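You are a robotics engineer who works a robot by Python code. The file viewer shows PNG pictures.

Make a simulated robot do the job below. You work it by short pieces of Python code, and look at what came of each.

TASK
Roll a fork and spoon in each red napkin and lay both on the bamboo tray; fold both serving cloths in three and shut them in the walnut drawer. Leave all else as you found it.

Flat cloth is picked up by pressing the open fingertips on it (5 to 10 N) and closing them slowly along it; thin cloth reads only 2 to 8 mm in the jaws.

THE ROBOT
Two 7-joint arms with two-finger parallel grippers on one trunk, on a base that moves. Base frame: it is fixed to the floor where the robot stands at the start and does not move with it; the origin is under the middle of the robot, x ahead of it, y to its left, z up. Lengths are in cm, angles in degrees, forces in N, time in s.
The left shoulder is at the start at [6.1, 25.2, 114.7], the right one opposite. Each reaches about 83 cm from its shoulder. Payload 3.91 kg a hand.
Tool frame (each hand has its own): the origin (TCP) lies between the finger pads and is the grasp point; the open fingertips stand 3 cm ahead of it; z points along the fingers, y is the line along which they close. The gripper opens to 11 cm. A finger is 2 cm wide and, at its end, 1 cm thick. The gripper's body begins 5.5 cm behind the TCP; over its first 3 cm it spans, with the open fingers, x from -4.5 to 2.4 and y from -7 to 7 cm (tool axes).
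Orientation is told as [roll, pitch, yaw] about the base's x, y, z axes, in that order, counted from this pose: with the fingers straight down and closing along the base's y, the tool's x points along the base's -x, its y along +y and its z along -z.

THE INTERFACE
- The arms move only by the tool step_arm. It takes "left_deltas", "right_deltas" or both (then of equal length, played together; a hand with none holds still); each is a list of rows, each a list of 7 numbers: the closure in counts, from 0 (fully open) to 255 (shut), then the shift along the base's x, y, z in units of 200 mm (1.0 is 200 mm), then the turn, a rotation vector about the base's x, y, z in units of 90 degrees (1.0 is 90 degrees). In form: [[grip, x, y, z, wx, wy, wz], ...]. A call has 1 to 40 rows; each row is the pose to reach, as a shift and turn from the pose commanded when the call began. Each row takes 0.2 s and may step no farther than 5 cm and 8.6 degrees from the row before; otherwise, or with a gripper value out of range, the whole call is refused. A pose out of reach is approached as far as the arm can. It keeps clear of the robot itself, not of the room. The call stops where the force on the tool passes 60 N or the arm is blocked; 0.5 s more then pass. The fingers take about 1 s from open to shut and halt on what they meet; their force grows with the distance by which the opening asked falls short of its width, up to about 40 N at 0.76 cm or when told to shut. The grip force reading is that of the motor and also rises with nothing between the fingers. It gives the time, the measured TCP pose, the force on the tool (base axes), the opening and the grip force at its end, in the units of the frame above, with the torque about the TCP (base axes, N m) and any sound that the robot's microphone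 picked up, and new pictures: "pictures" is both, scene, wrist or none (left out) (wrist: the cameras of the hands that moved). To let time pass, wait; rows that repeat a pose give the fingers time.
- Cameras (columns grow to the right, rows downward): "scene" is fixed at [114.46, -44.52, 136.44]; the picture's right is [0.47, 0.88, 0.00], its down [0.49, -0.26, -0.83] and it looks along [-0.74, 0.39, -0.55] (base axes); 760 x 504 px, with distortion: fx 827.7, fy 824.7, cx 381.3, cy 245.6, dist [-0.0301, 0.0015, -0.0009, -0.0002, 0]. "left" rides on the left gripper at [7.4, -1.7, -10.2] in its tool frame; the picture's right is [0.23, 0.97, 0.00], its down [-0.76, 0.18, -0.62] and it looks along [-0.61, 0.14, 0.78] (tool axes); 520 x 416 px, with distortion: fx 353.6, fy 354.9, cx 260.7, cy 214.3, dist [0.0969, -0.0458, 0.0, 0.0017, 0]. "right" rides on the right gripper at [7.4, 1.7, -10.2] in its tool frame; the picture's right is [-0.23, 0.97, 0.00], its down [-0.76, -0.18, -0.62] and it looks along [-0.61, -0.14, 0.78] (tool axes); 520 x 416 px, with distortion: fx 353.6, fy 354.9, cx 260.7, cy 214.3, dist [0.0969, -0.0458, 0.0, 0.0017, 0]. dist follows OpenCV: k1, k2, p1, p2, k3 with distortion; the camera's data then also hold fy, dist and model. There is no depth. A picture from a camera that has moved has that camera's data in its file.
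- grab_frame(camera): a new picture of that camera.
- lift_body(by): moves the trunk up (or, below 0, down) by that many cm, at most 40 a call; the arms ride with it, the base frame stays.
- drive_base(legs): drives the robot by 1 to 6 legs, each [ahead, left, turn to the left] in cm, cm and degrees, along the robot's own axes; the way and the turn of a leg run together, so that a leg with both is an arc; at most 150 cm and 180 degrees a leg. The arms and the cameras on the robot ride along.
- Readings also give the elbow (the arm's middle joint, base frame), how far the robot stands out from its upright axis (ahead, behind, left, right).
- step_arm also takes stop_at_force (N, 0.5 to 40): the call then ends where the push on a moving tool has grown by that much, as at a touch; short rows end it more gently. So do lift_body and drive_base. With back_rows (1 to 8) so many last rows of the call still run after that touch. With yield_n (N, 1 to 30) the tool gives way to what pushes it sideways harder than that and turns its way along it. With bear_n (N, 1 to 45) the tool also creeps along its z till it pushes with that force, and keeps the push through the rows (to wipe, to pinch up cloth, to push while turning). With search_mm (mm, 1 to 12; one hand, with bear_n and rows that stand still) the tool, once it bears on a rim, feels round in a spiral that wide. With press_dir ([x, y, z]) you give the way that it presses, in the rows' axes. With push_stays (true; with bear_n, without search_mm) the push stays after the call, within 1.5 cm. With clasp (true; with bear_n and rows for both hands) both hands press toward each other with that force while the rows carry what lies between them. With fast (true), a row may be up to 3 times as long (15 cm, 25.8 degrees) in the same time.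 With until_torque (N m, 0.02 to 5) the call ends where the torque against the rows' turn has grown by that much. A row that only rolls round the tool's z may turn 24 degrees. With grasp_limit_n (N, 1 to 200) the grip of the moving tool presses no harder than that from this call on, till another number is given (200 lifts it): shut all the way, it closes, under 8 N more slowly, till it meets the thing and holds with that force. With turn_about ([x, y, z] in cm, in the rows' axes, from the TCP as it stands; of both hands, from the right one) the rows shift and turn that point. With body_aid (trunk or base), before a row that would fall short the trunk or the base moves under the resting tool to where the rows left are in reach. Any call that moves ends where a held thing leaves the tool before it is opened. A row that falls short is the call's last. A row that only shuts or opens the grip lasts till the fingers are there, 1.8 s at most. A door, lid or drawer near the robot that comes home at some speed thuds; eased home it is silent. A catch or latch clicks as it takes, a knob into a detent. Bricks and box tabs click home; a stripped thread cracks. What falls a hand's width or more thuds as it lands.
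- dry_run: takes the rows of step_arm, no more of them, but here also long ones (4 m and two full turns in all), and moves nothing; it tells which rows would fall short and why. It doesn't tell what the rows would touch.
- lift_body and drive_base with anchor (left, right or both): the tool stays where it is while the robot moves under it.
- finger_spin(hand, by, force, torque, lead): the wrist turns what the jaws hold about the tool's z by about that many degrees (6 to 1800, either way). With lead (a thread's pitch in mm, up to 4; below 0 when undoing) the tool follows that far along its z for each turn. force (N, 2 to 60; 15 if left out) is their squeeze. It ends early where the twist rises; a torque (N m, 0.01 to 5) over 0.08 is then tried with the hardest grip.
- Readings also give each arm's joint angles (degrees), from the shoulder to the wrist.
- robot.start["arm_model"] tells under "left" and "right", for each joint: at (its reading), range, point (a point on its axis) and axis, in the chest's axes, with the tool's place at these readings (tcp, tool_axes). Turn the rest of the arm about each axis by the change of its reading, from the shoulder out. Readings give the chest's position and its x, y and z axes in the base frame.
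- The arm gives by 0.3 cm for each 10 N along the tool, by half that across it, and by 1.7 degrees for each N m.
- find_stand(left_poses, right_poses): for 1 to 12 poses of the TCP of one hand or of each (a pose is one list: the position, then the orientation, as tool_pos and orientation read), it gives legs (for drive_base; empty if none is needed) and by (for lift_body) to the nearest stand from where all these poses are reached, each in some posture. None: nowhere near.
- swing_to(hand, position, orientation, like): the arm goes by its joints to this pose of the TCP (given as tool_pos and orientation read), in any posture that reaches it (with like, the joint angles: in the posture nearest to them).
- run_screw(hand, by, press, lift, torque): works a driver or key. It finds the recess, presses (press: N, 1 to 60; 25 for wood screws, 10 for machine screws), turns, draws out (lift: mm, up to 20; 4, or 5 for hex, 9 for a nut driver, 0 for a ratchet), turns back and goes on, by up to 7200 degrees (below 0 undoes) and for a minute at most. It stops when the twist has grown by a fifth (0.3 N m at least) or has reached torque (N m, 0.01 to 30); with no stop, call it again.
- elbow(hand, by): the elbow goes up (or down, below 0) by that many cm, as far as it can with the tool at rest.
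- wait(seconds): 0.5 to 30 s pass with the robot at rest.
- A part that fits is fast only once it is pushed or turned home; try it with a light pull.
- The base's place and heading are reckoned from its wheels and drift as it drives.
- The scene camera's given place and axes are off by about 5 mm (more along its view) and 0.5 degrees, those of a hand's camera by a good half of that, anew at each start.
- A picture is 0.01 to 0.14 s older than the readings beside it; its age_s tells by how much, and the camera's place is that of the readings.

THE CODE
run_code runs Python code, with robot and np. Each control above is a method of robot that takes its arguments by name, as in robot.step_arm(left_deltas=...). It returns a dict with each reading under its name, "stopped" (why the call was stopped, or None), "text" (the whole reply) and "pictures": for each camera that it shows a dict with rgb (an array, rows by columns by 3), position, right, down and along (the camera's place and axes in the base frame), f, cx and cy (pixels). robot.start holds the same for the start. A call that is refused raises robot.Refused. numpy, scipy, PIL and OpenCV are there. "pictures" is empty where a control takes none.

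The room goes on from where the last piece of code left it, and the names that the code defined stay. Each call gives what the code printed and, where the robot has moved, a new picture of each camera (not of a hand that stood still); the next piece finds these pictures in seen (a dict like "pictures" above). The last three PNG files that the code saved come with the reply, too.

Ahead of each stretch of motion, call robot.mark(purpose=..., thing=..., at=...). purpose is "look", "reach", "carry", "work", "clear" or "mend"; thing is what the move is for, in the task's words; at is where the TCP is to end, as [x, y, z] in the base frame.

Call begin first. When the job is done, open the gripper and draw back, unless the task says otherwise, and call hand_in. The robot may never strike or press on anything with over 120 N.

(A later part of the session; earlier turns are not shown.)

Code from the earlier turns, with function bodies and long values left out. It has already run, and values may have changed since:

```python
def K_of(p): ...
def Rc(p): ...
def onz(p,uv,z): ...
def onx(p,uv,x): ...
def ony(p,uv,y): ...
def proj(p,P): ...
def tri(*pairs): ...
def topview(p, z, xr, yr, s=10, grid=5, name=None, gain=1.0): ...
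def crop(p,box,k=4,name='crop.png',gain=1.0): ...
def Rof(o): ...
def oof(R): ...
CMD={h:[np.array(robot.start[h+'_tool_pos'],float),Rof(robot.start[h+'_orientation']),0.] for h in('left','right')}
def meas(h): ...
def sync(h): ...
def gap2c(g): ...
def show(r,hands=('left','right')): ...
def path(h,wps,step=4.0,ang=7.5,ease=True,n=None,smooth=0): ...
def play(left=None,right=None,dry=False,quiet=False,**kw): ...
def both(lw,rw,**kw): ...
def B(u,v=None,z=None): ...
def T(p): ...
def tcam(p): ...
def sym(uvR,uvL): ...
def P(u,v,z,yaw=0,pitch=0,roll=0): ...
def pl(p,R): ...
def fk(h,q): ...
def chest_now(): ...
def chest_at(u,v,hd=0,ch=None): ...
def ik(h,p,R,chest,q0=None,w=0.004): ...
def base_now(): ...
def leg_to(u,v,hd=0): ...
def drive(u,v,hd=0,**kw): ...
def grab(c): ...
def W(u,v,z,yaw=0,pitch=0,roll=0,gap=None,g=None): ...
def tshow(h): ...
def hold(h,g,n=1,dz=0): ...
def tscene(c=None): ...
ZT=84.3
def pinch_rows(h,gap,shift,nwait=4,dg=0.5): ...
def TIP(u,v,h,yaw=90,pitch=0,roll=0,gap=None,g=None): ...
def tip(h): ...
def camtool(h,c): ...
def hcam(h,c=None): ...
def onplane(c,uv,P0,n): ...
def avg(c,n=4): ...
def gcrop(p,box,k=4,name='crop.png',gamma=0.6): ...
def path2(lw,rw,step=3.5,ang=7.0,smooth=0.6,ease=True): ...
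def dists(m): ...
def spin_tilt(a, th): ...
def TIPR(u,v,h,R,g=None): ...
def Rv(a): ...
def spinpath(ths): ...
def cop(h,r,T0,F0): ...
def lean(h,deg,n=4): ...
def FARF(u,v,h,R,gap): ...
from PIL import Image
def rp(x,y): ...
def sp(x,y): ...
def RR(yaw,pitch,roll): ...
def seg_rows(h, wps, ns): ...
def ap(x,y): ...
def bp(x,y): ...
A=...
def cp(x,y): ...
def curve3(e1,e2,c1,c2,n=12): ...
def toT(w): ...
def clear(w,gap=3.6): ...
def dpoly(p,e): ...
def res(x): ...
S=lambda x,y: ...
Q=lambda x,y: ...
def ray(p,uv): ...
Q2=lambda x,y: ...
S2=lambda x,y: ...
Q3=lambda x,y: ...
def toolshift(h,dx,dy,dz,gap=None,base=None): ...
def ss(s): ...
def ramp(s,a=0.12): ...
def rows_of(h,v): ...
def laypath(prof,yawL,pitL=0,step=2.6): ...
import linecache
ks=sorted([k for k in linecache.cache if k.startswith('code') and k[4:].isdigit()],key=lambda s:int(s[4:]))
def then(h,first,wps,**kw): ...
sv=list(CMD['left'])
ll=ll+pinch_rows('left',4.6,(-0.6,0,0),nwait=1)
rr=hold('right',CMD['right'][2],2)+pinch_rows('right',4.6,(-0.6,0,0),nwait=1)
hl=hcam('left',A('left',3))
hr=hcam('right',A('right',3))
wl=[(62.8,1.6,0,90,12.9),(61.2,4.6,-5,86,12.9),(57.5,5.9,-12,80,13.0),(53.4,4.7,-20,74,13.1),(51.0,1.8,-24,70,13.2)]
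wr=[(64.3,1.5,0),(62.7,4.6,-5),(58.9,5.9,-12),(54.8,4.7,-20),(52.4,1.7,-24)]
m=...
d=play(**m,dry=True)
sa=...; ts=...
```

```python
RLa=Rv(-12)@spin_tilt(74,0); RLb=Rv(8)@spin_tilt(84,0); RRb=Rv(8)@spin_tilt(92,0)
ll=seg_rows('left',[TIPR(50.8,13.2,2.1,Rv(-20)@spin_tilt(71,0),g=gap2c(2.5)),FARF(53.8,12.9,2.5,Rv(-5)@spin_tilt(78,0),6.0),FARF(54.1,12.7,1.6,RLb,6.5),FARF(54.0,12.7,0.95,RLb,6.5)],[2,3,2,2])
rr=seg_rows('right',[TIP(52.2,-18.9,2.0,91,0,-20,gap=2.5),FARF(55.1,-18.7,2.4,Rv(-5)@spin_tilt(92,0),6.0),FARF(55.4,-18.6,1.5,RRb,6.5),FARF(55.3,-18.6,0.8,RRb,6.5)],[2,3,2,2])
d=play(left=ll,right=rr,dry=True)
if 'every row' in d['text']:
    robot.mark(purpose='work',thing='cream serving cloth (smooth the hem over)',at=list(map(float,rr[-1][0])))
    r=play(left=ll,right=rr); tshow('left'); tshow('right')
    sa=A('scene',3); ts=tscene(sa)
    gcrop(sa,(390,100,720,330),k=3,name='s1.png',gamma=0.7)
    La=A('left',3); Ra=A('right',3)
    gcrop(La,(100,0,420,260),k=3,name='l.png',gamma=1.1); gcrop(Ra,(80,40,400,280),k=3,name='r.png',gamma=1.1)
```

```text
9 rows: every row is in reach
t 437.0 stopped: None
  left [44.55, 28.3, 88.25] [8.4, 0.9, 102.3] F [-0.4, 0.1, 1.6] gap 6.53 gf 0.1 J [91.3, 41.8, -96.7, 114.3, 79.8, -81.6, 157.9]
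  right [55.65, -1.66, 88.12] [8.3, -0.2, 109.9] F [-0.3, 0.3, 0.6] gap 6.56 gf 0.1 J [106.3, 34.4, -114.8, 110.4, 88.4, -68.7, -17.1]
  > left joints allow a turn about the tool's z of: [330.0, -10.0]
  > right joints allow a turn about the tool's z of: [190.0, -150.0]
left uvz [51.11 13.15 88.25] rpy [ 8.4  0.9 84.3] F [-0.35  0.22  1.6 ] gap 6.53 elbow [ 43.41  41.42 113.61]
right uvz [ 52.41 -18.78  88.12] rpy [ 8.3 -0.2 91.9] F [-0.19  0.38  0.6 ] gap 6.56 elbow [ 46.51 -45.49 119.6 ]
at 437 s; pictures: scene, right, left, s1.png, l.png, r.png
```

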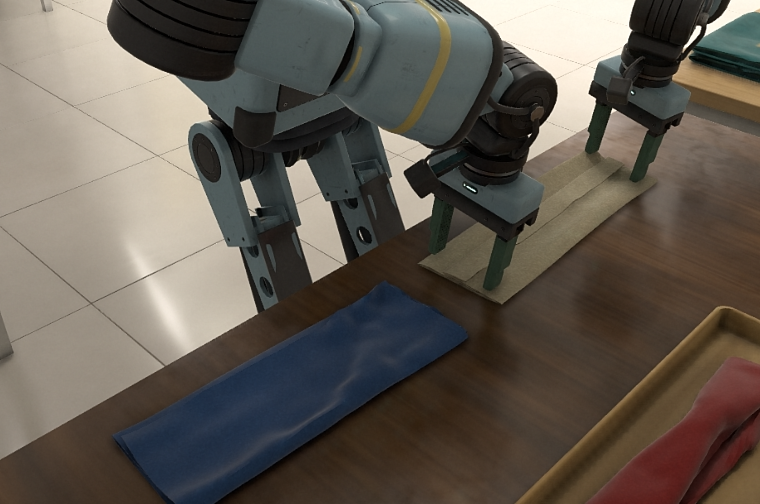

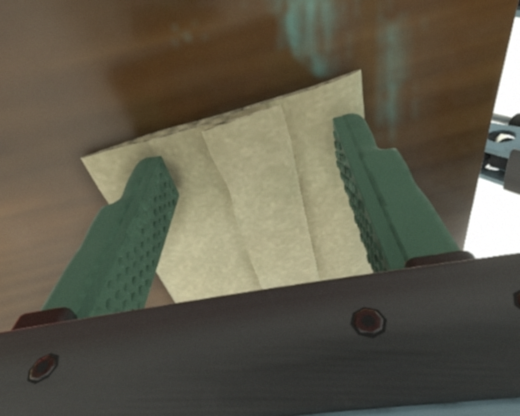

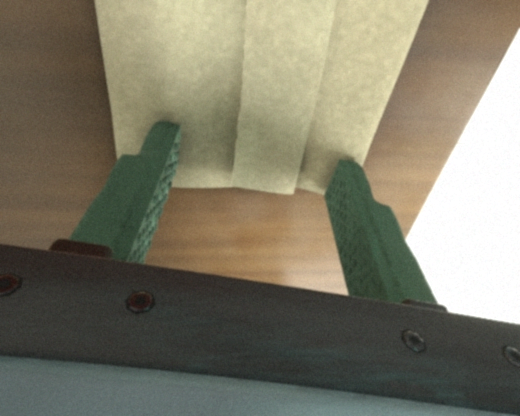

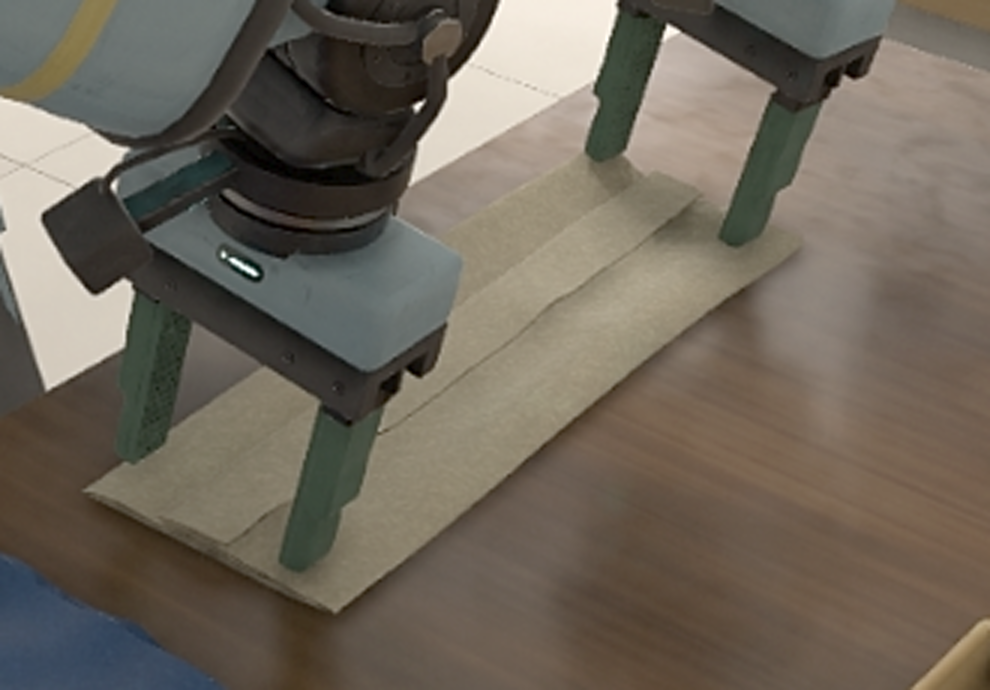

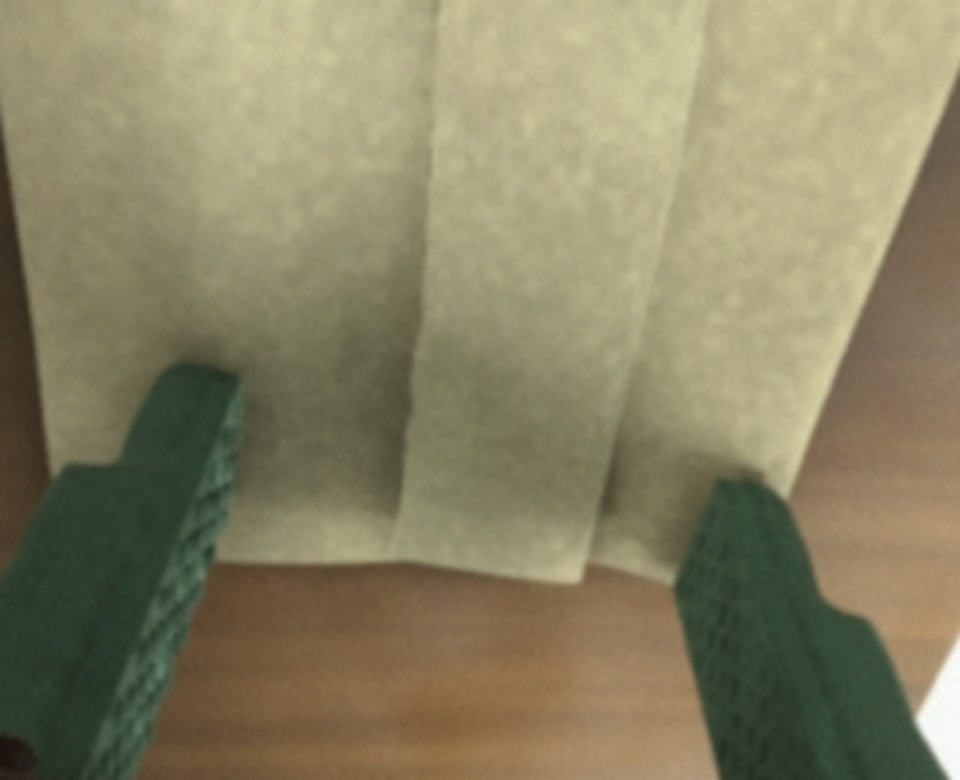

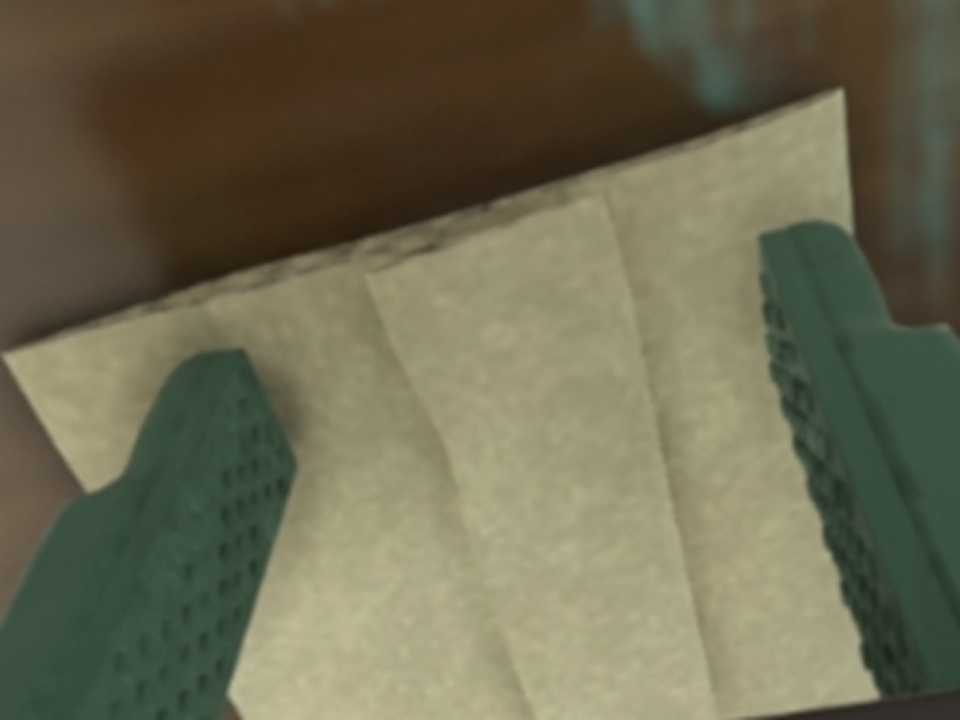

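```python
sync('left'); sync('right')
hl=hcam('left',La); hr=hcam('right',Ra)
lp=lambda x,y:(100+x/3-.33,y/3-.33); rp=lambda x,y:(80+x/3-.33,40+y/3-.33)
for nm,c_,uv in [('L edge end',hl,lp(397,560)),('L edge',hl,lp(415,360)),('L crease end',hl,lp(583,582)),('L crease',hl,lp(640,330)),('L far fold',hl,lp(48,470)),('L near fold',hl,lp(795,490)),('L near fold2',hl,lp(955,80)),
                 ('R edge end',hr,rp(368,277)),('R edge',hr,rp(445,450)),('R crease end',hr,rp(605,197)),('R crease',hr,rp(665,450)),('R far fold',hr,rp(3,353)),('R near fold',hr,rp(843,88))]:
    print(nm,np.round(onz(c_,uv,ZT+0.6),1))
for h in('left','right'):
    p,R=toT(meas(h)); print(h,'far inner corner',np.round(p+R@np.array([0,-3.27,3])-[0,0,ZT],2))
```

```text
L edge end [51.6 15.2 84.9]
L edge [51.6 12.  84.9]
L crease end [48.6 15.6 84.9]
L crease [48.6 11.4 84.9]
L far fold [56.4 13.9 84.9]
L near fold [45.6 13.8 84.9]
L near fold2 [45.5  8.2 84.9]
R edge end [ 53.5 -20.7  84.9]
R edge [ 53.2 -17.8  84.9]
R crease end [ 50.2 -21.   84.9]
R crease [ 49.9 -16.8  84.9]
R far fold [ 58.4 -20.8  84.9]
R near fold [ 47.  -21.6  84.9]
left far inner corner [53.89 12.82  0.5 ]
right far inner corner [ 55.21 -18.67   0.38]
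at 437 s; pictures: none, as the robot has not moved
```

```python
RLs=lambda a:Rv(a)@spin_tilt(84,0); RRs=lambda a:Rv(a)@spin_tilt(92,0)
ll=seg_rows('left',[FARF(53.6,13.2,0.6,RLs(4),7.5),FARF(51.2,13.4,0.58,RLs(4),7.5),FARF(50.4,13.4,0.95,RLs(11),7.0),FARF(49.4,13.4,1.35,RLs(20),6.5)],[2,4,2,2])
rr=seg_rows('right',[FARF(55.0,-18.9,0.46,RRs(4),7.5),FARF(52.9,-19.0,0.44,RRs(4),7.5),FARF(52.1,-19.0,0.85,RRs(11),7.0),FARF(51.0,-19.0,1.3,RRs(20),6.5)],[2,4,2,2])
d=play(left=ll,right=rr,dry=True)
if 'every row' in d['text']:
    robot.mark(purpose='work',thing='cream serving cloth (smooth the hem over)',at=list(map(float,rr[-1][0])))
    r=play(left=ll,right=rr); tshow('left'); tshow('right')
    sa=A('scene',3); ts=tscene(sa)
    gcrop(sa,(390,100,720,330),k=3,name='s1.png',gamma=0.7)
    La=A('left',3); Ra=A('right',3)
    gcrop(La,(60,0,380,260),k=3,name='l.png',gamma=1.1); gcrop(Ra,(40,40,360,280),k=3,name='r.png',gamma=1.1)
```

```text
10 rows: every row is in reach
t 439.7 stopped: None
  left [40.85, 27.61, 89.58] [20.3, 2.1, 102.2] F [-0.1, 0.0, 0.1] gap 6.42 gf 0.0 J [91.5, 42.7, -96.2, 114.6, 91.6, -85.7, 155.7]
  right [52.5, -3.04, 89.46] [20.3, -0.8, 109.9] F [-0.5, 0.3, 0.2] gap 6.46 gf 0.0 J [106.1, 35.2, -113.7, 110.0, 100.8, -73.3, -22.1]
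  > left joints allow a turn about the tool's z of: [320.0, -10.0]
  > right joints allow a turn about the tool's z of: [200.0, -150.0]
left uvz [47.38 13.64 89.58] rpy [20.3  2.1 84.2] F [-0.1   0.03  0.1 ] gap 6.42 elbow [ 43.14  41.81 113.8 ]
right uvz [ 48.99 -19.11  89.46] rpy [20.3 -0.8 91.9] F [-0.38  0.44  0.2 ] gap 6.46 elbow [ 46.28 -45.86 119.48]
at 440 s; pictures: scene, right, left, s1.png, l.png, r.png
```

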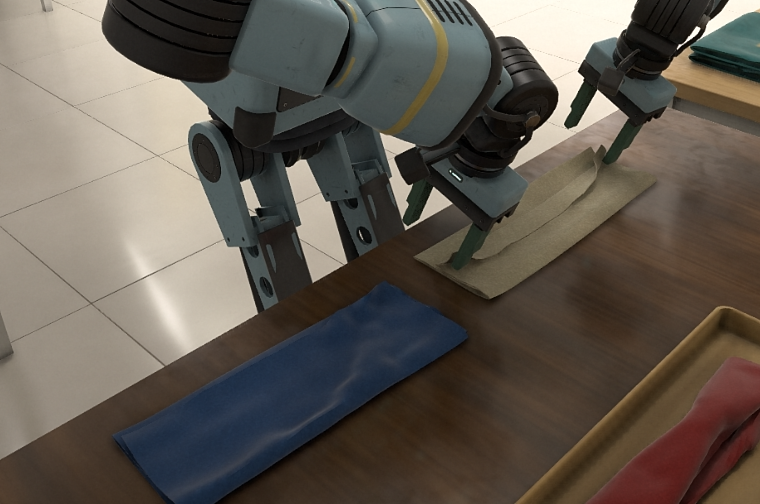

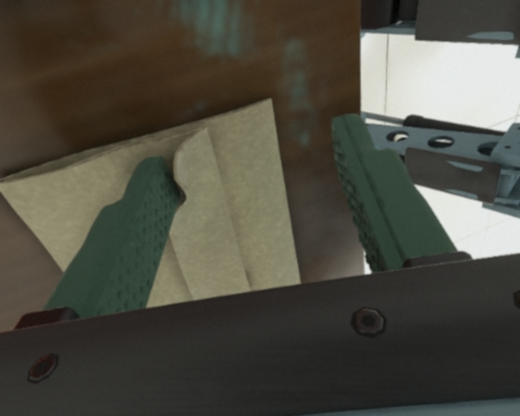

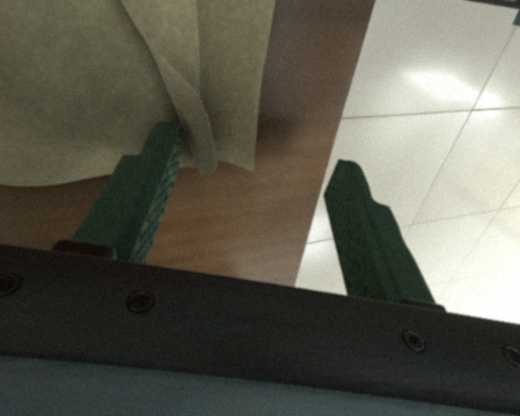

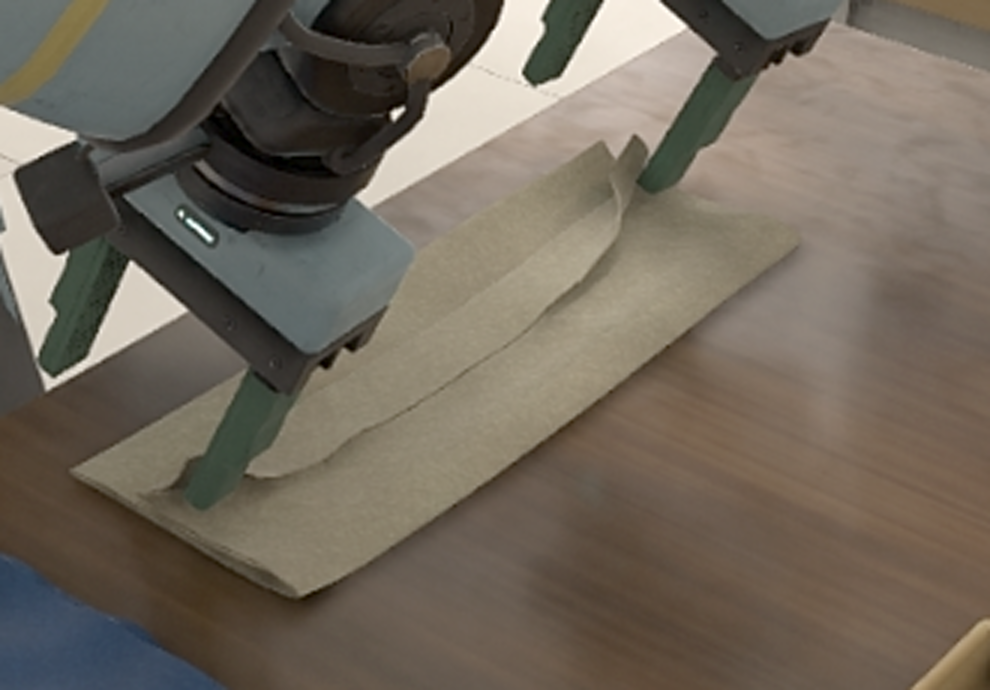

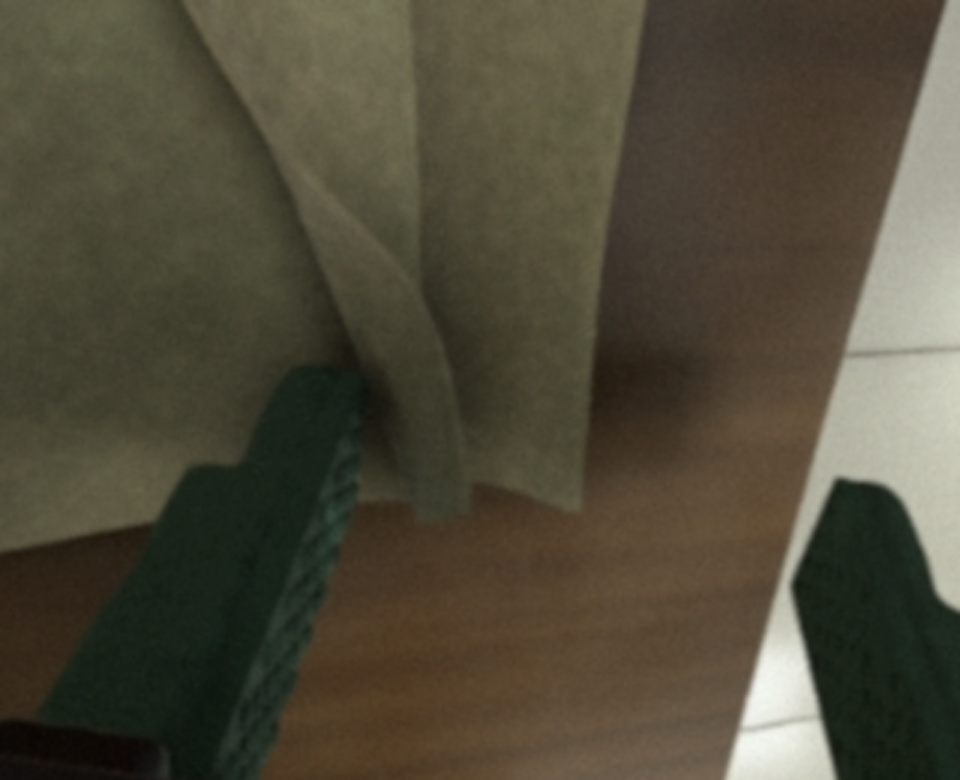

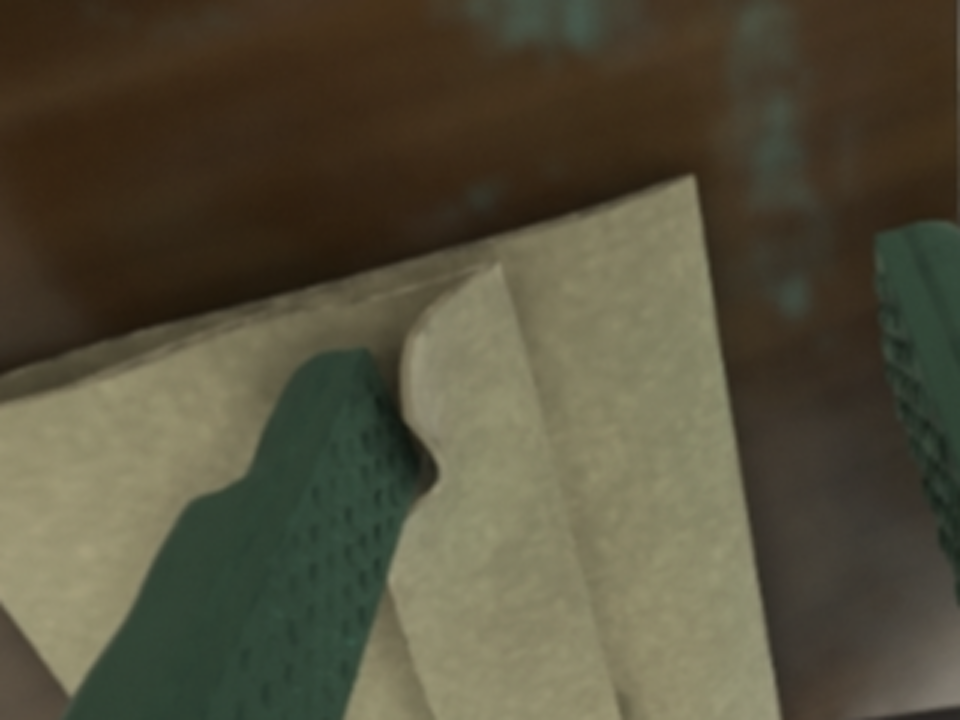

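```python
ll=seg_rows('left',[FARF(48.2,13.4,1.45,RLs(24),6.0),FARF(46.8,13.3,1.3,RLs(25),6.0)],[2,3])
rr=seg_rows('right',[FARF(49.6,-19.0,1.35,RRs(24),6.0),FARF(47.9,-18.9,1.15,RRs(25),6.0)],[2,3])
r=play(left=ll,right=rr); tshow('left'); tshow('right')
sa=A('scene',3); ts=tscene(sa)
gcrop(sa,(390,100,720,330),k=3,name='s1.png',gamma=0.7)
La=A('left',3); Ra=A('right',3)
gcrop(La,(60,0,380,260),k=3,name='l.png',gamma=0.7); gcrop(Ra,(40,40,360,320),k=3,name='r.png',gamma=0.8)
```

```text
t 441.2 stopped: None
  left [38.91, 26.89, 89.56] [24.7, 2.5, 102.4] F [-0.1, 0.1, 0.2] gap 6.02 gf 0.0 J [90.3, 42.9, -96.2, 115.7, 94.7, -86.7, 156.4]
  right [50.06, -3.74, 89.4] [25.2, -0.7, 109.8] F [-0.3, -0.1, 0.4] gap 6.18 gf 0.0 J [104.6, 35.5, -113.4, 111.6, 103.6, -74.8, -21.5]
  > left joints allow a turn about the tool's z of: [320.0, -10.0]
  > right joints allow a turn about the tool's z of: [210.0, -150.0]
left uvz [45.32 13.55 89.56] rpy [24.7  2.5 84.4] F [-0.06  0.13  0.2 ] gap 6.02 elbow [ 42.94  41.88 113.3 ]
right uvz [ 46.45 -19.03  89.4 ] rpy [25.2 -0.7 91.8] F [-0.32 -0.    0.4 ] gap 6.18 elbow [ 46.25 -46.03 118.82]
at 441 s; pictures: scene, right, left, s1.png, l.png, r.png
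```

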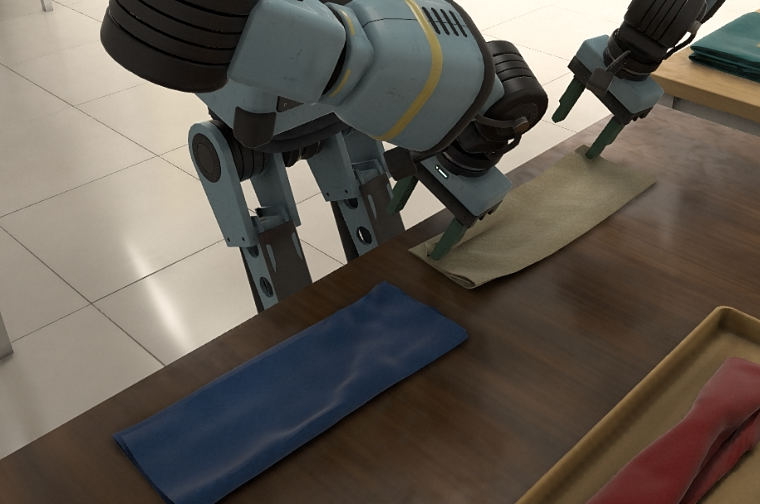

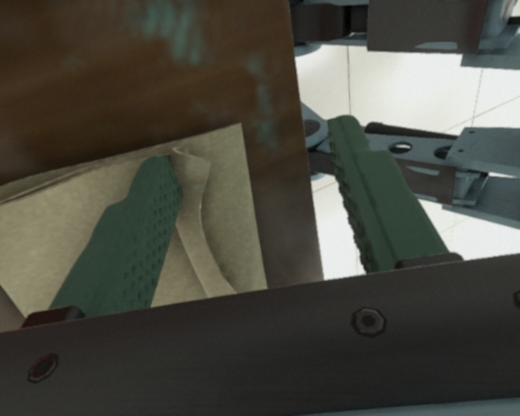

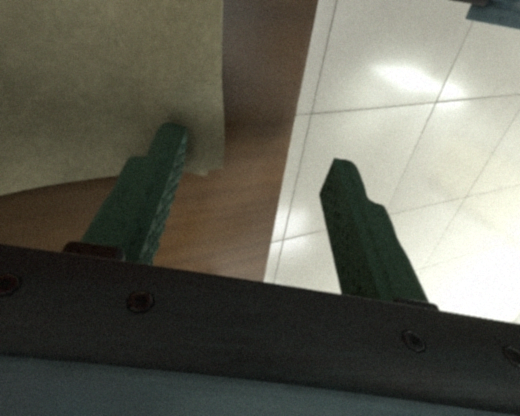

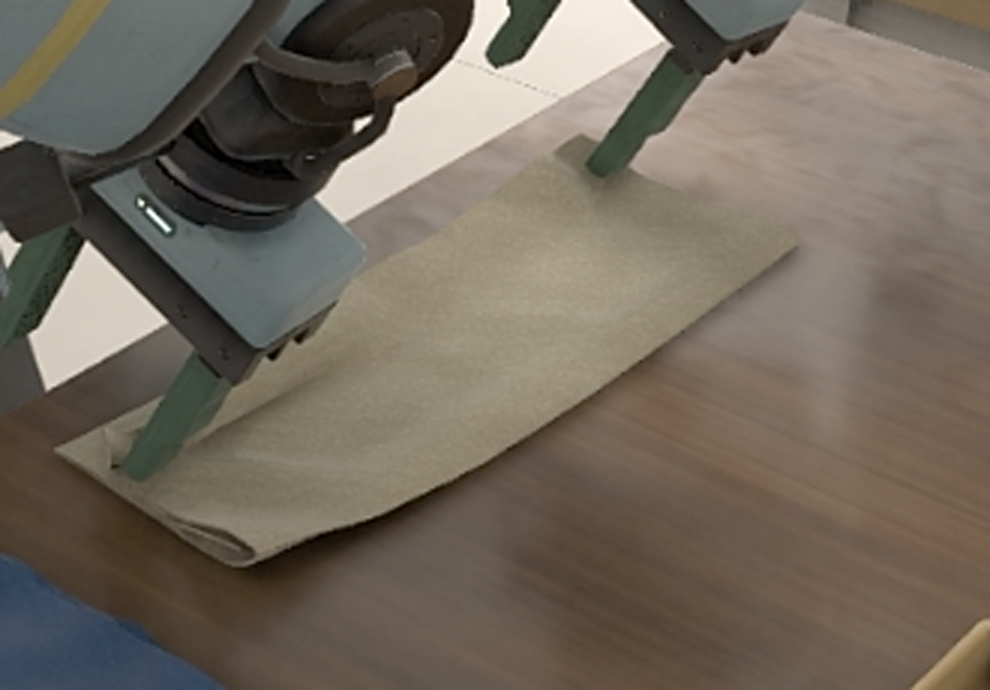

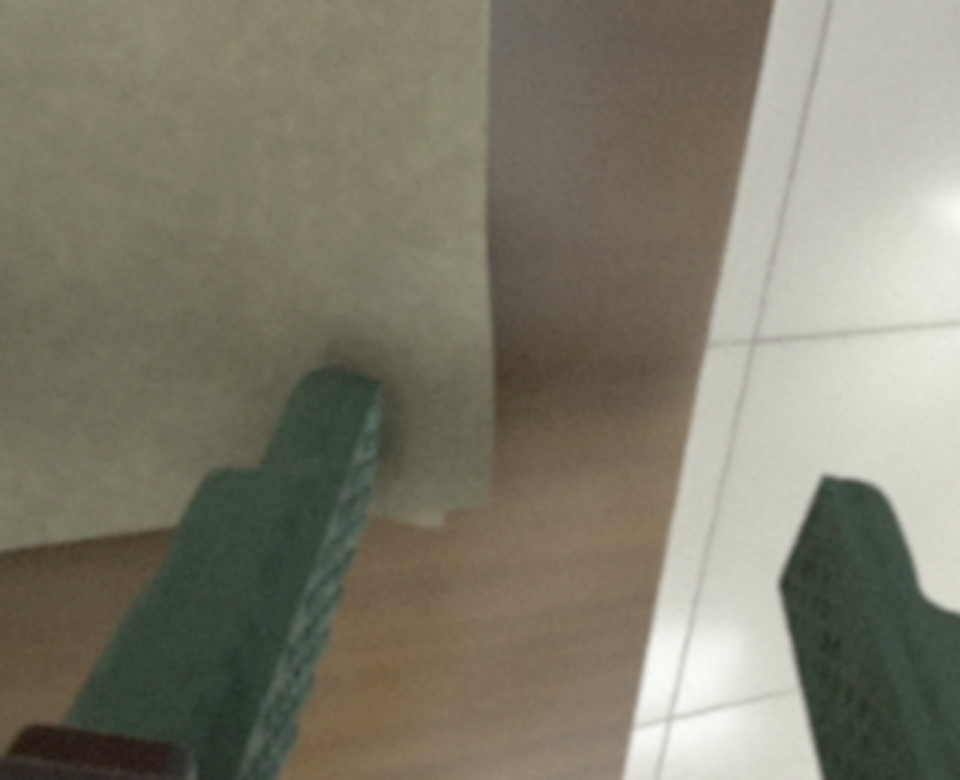

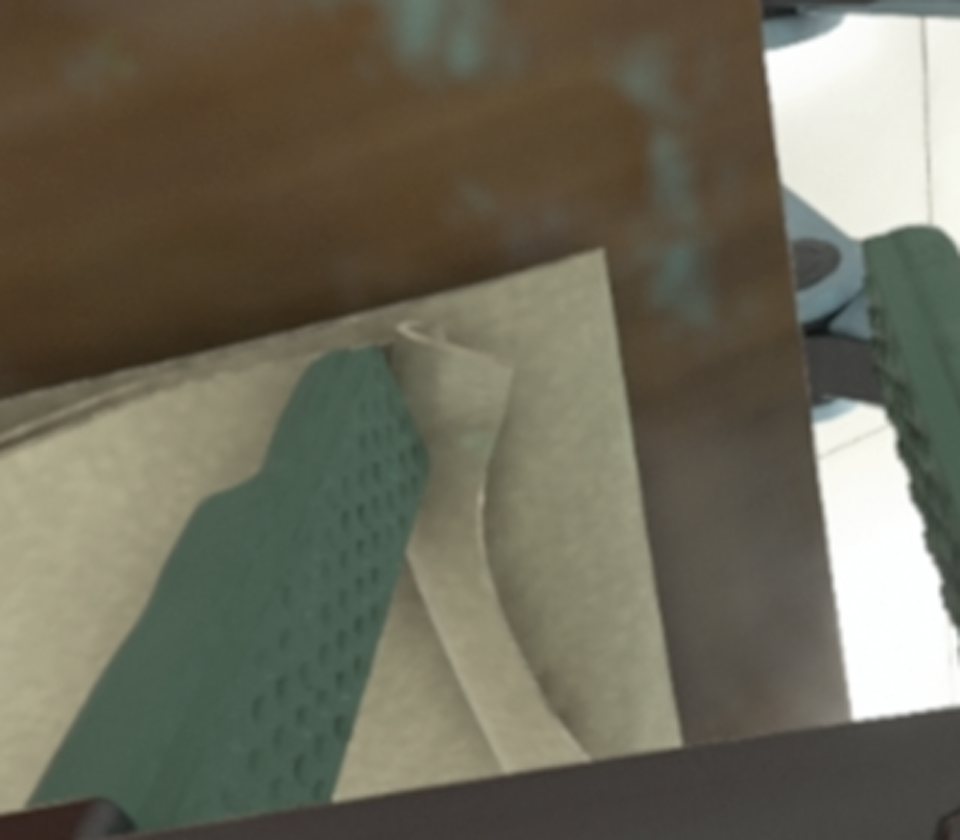

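```python
sa=A('scene',8); Ra=A('right',6)
gcrop(sa,(400,205,510,300),k=9,name='s1.png',gamma=0.7)
g=Ra['rgb'][130:220,140:240].astype(float).mean(2); g=np.clip((g-60)/(150-60),0,1)*255
Image.fromarray(g.astype(np.uint8)).resize((1000,900),Image.BICUBIC).save('r.png')
```

```text
at 441 s; pictures: s1.png, r.png
```

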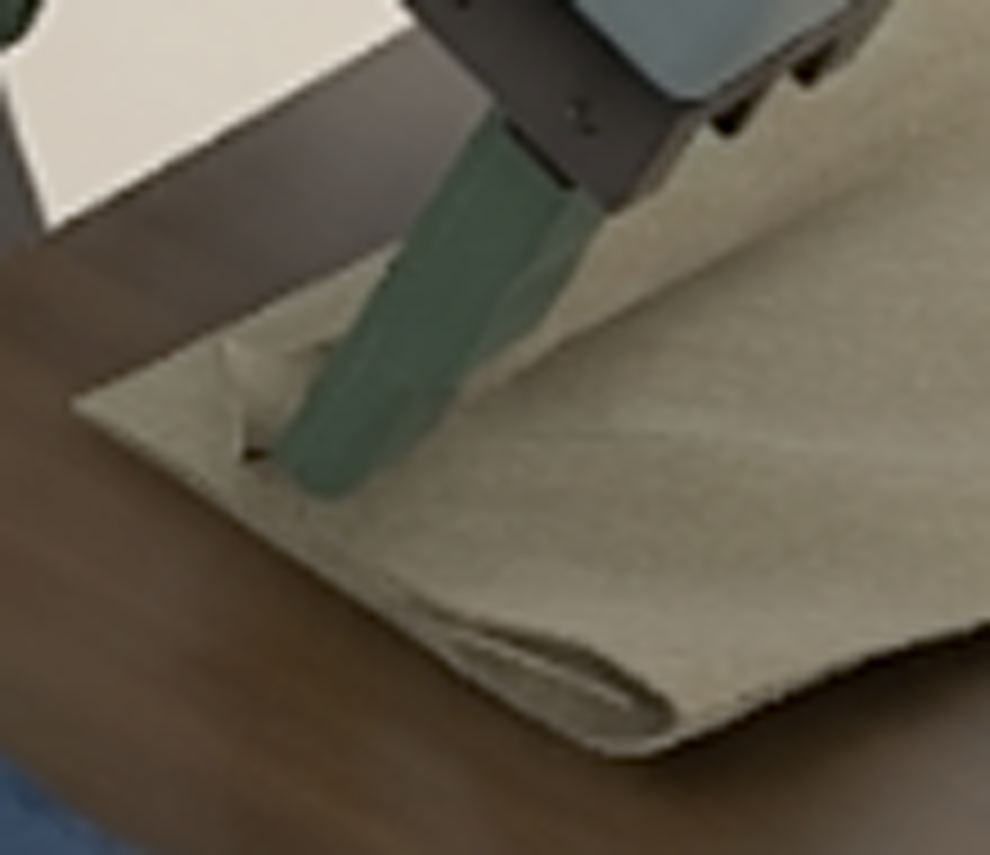

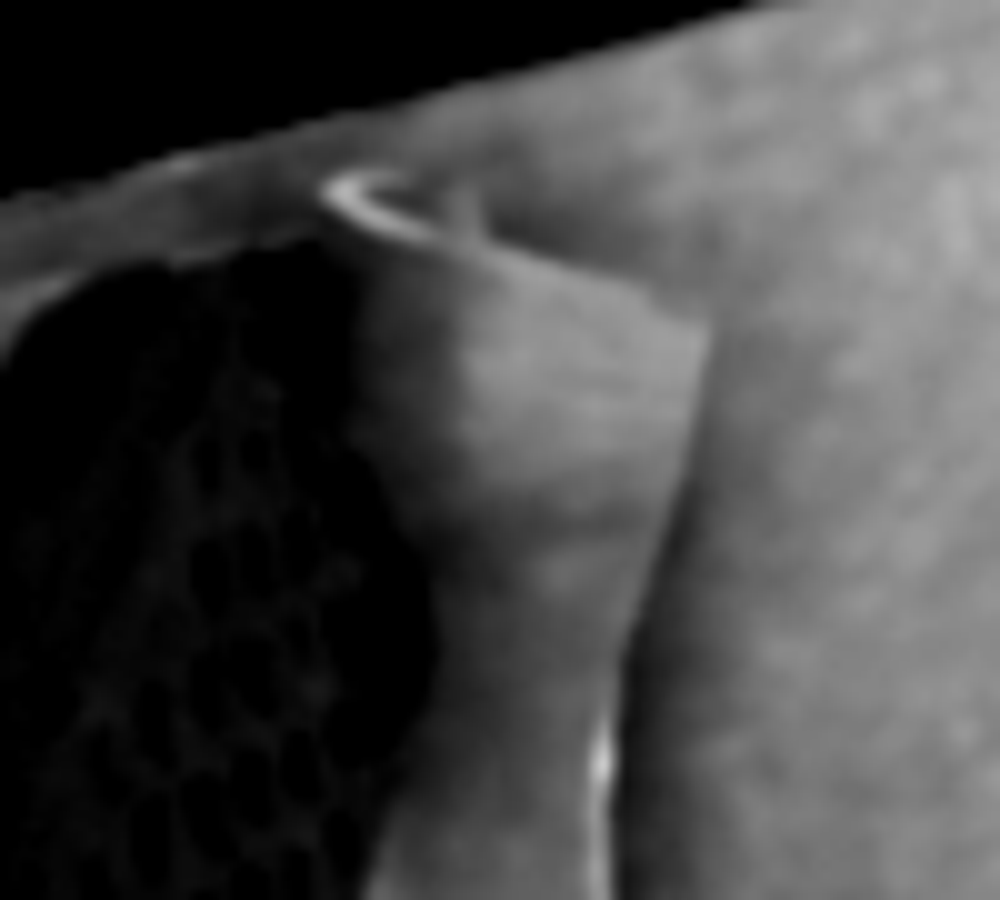

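```python
ll=seg_rows('left',[FARF(46.6,12.5,2.5,RLs(22),5.0),FARF(47.5,10.5,4.5,RLs(14),3.5)],[3,4])
rr=seg_rows('right',[FARF(47.6,-18.7,1.9,RRs(25),6.0),FARF(45.8,-18.3,1.9,RRs(25),6.0),FARF(45.0,-17.5,4.0,RRs(18),4.5)],[2,3,2])
robot.mark(purpose='work',thing='cream serving cloth (smooth the hem over)',at=list(map(float,rr[-1][0])))
r=play(left=ll,right=rr); tshow('left'); tshow('right')
sa=A('scene',4); ts=tscene(sa)
gcrop(sa,(390,100,720,330),k=3,name='s1.png',gamma=0.7)
topview(ts,ZT+0.6,(38,66),(-26,22),s=20,name='top.png',gain=1.3)
Ra=A('right',3); gcrop(Ra,(20,20,360,320),k=3,name='r.png',gamma=0.8)
```

```text
t 443.2 stopped: None
  left [41.0, 24.55, 92.14] [14.4, 1.3, 102.1] F [-0.2, -0.1, 0.1] gap 3.52 gf 0.1 J [94.5, 39.6, -95.8, 120.6, 88.6, -85.4, 165.1]
  right [47.06, -3.21, 91.83] [18.1, -0.8, 109.8] F [-0.3, 0.0, 0.2] gap 4.53 gf 0.2 J [108.6, 36.0, -113.7, 122.9, 97.0, -71.5, -9.5]
  > left joints allow a turn about the tool's z of: [330.0, 0.0]
  > right joints allow a turn about the tool's z of: [190.0, -160.0]
left uvz [46.58 10.68 92.14] rpy [14.4  1.3 84.1] F [-0.22 -0.03  0.1 ] gap 3.52 elbow [ 44.56  40.41 115.01]
right uvz [ 43.76 -17.6   91.83] rpy [18.1 -0.8 91.8] F [-0.29  0.09  0.2 ] gap 4.53 elbow [ 46.14 -46.33 120.91]
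at 443 s; pictures: scene, right, left, s1.png, top.png, r.png
```

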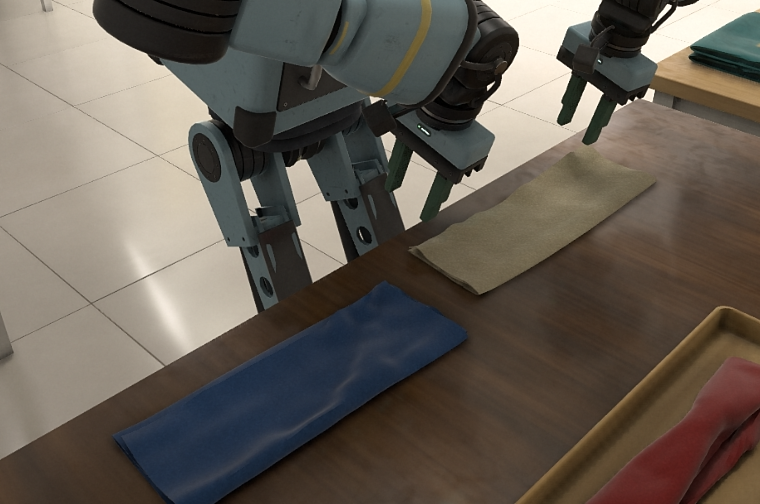

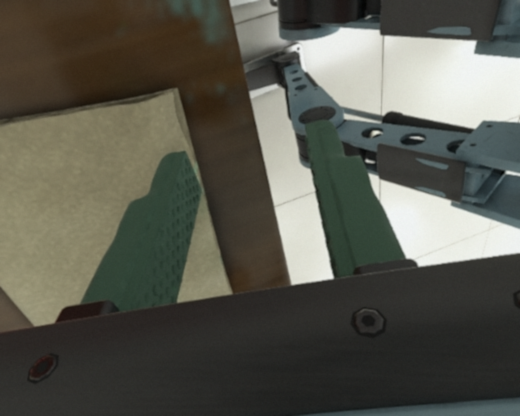

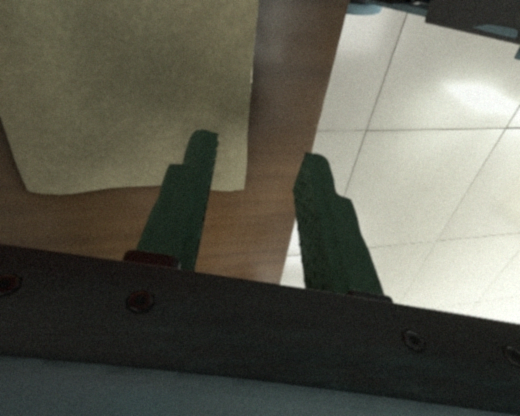

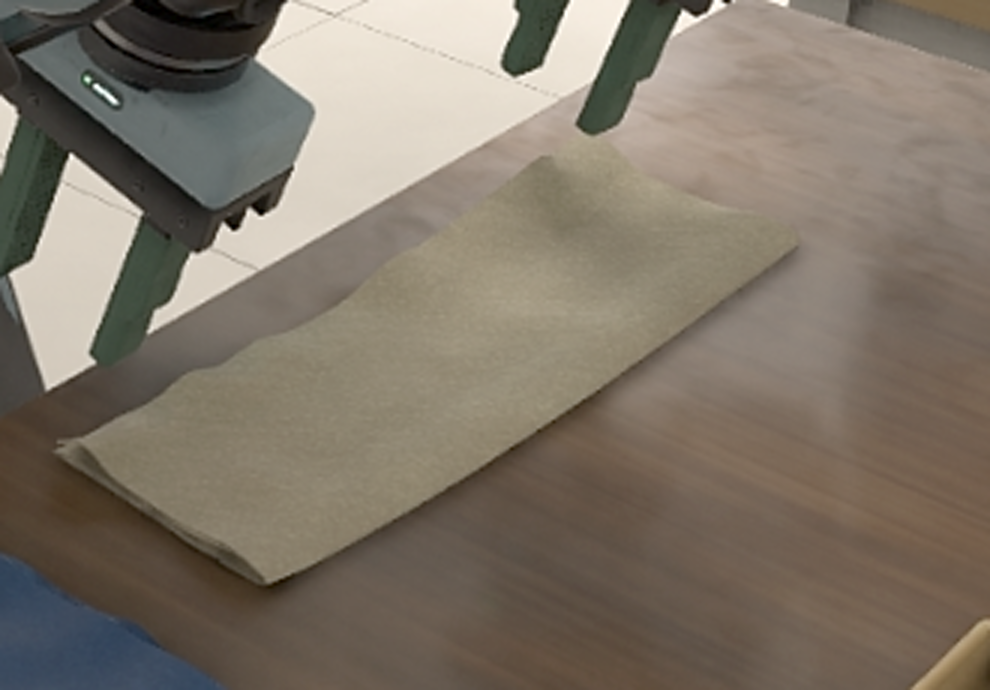

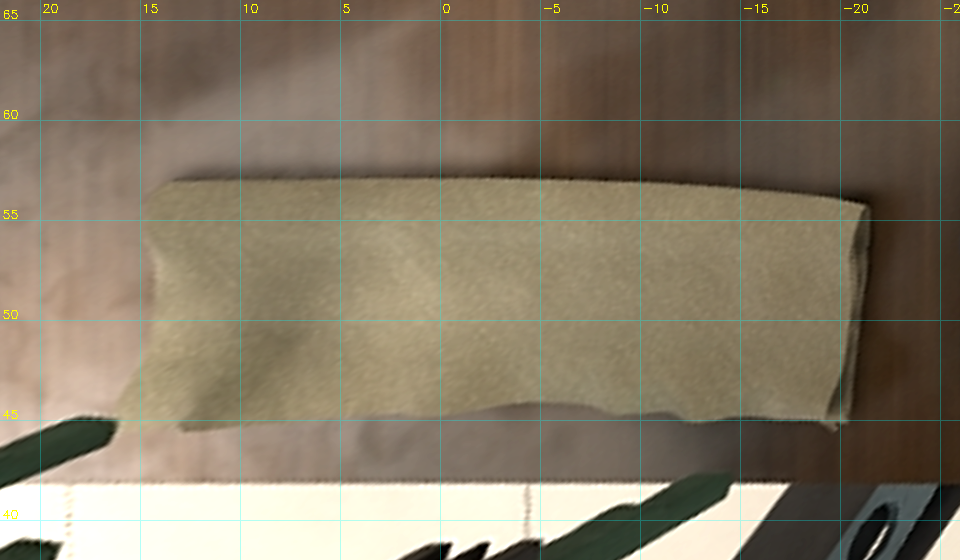

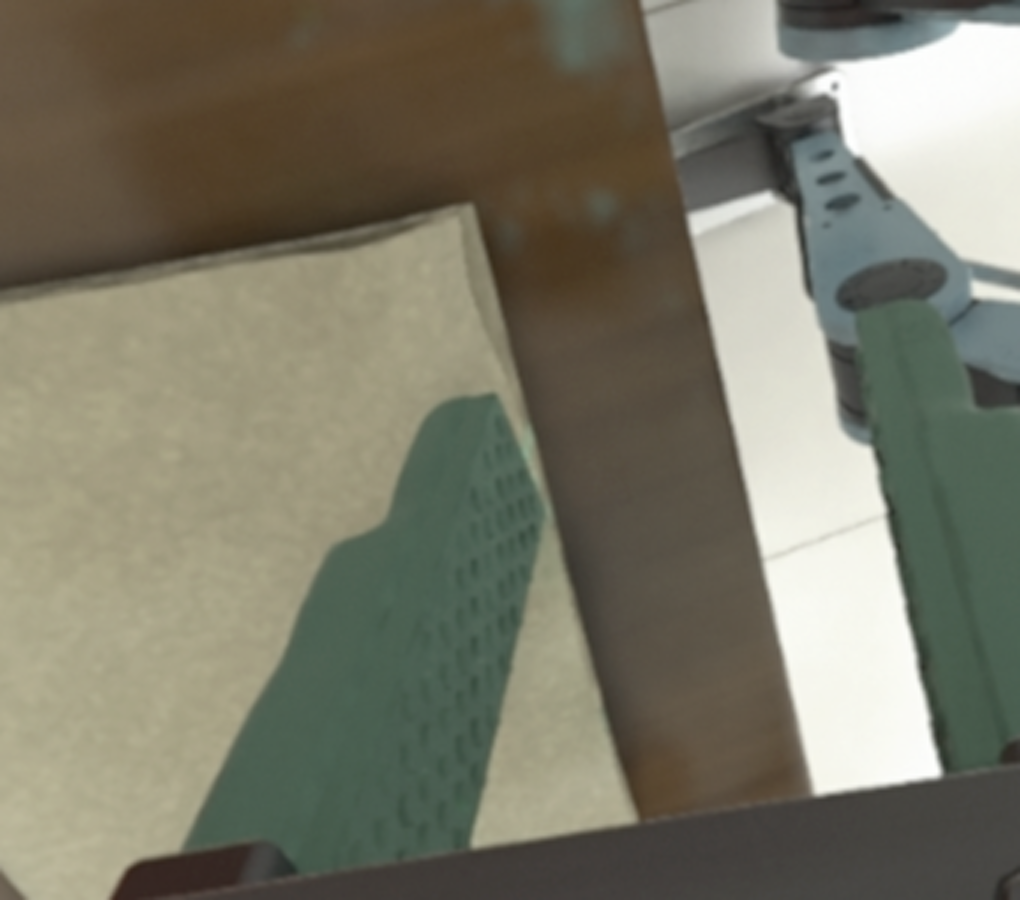

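```python
La=A('left',3); hl=hcam('left',La); hr=hcam('right',Ra)
print('table edge L',onz(hl,(345,10),ZT),onz(hl,(318,130),ZT),onz(hl,(283,270),ZT))
print('table edge R',onz(hr,(236,25),ZT),onz(hr,(288,280),ZT))
print('near side L',onz(hl,(245,188),ZT+0.6),onz(hl,(258,5),ZT+0.6),'R',onz(hr,(178,88),ZT+0.4),onz(hr,(233,292),ZT+0.6))
print('far fold L',onz(hl,(25,188),ZT+0.4),'R',onz(hr,(33,324),ZT+0.4))
topview(hl,ZT+0.3,(36,60),(0,20),s=30,name='t1.png',grid=1,gain=1.6)
topview(hr,ZT+0.3,(36,60),(-26,0),s=30,name='t2.png',grid=1,gain=1.3)
```

```text
table edge L [40.95  6.21 84.3 ] [40.79 12.19 84.3 ] [40.86 24.2  84.3 ]
table edge R [ 41.15 -21.97  84.3 ] [41.32 -4.3  84.3 ]
near side L [44.96 15.64 84.9 ] [45.32  6.23 84.9 ] R [ 44.57 -20.24  84.7 ] [45.53 -5.98 84.9 ]
far fold L [56.23 15.26 84.7 ] R [57.06 -9.65 84.7 ]
at 443 s; pictures: t1.png, t2.png
```

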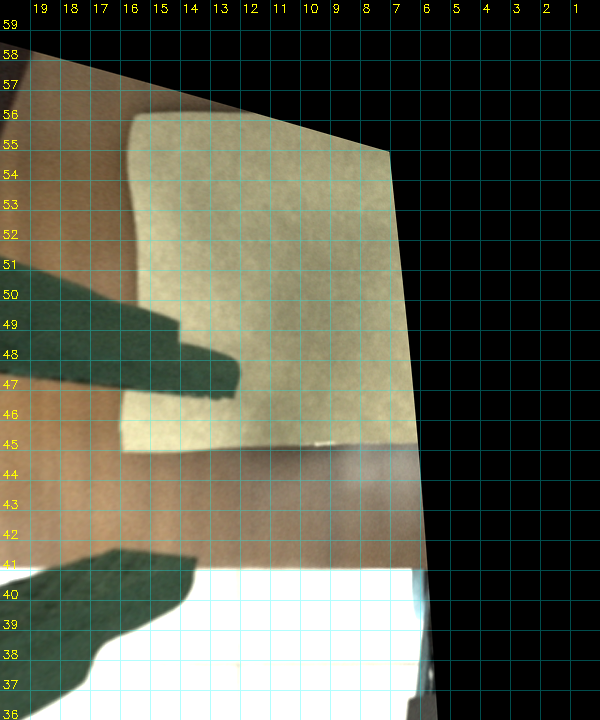

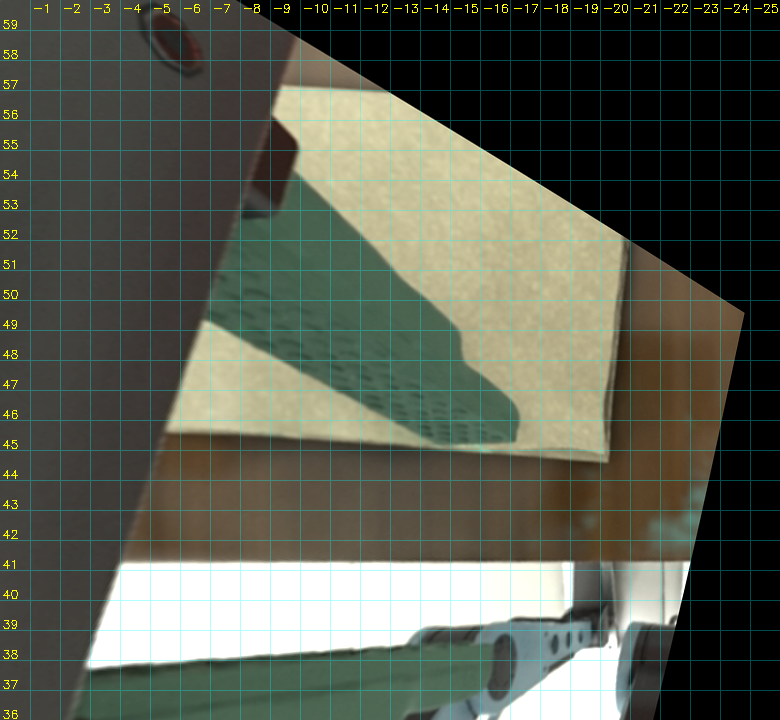

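```python
m=both([TIP(50.5,8.5,3.2,66,0,4,gap=2),TIP(51.5,7.5,0.7,50,0,0,gap=2)],[TIP(49.5,-14,3.2,90,0,5,gap=2),TIP(51.5,-13,0.55,90,0,-0.5,gap=2)],smooth=0.5)
d=play(**m,dry=True)
if 'every row' in d['text']:
    robot.mark(purpose='reach',thing='cream serving cloth',at=list(map(float,m['right'][-1][0])))
    r=play(**m,quiet=True); tshow('left'); tshow('right')
    def slide(h,du,n,n0=2):
        p,R,g=CMD[h]; return [(p,R,g)]*n0+[(p+B(du*k/n,0,0),R,g) for k in range(1,n+1)]
    print(B(1,0,0))
    robot.mark(purpose='work',thing='cream serving cloth (slide it to the edge)',at=list(map(float,B(44.5,-13,87.6))))
    r=play(left=slide('left',-2.5,3,3),right=slide('right',-2.5,3,3),bear_n=3,push_stays=True); tshow('left'); tshow('right')
    sa=A('scene',3); ts=tscene(sa); topview(ts,ZT+0.6,(36,62),(-26,22),s=20,name='top.png',gain=1.3)
```

```text
7 rows: every row is in reach
left uvz [51.52  7.44 88.02] rpy [ 0.3  0.1 49.7] F [-0.38  0.12  0.3 ] gap 2.02 elbow [ 46.43  37.08 114.02]
right uvz [ 51.49 -13.01  87.76] rpy [ 0.   0.2 90.1] F [-0.03  0.22  0.2 ] gap 1.94 elbow [ 48.79 -40.76 119.7 ]
[0.95 0.31 0.  ]
t 446.7 stopped: None
  left [44.33, 22.29, 87.47] [0.2, 0.0, 67.8] F [1.0, -0.2, 3.2] gap 2.02 gf 0.4 J [92.8, 33.6, -101.9, 119.6, 69.3, -79.2, 139.2]
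  right [50.55, 2.77, 87.35] [-0.4, 0.1, 108.0] F [0.7, 0.8, 3.2] gap 1.94 gf 0.3 J [106.0, 25.7, -116.8, 118.1, 74.7, -66.9, 5.8]
  > left joints allow a turn about the tool's z of: [320.0, -50.0]
  > right joints allow a turn about the tool's z of: [170.0, -180.0]
left uvz [49.05  7.5  87.47] rpy [ 0.2  0.  49.8] F [ 0.89 -0.5   3.2 ] gap 2.02 elbow [ 46.04  37.42 113.3 ]
right uvz [ 48.93 -12.99  87.35] rpy [-0.4  0.1 90. ] F [0.91 0.54 3.2 ] gap 1.94 elbow [ 48.68 -41.04 119.21]
at 447 s; pictures: scene, right, left, top.png
```

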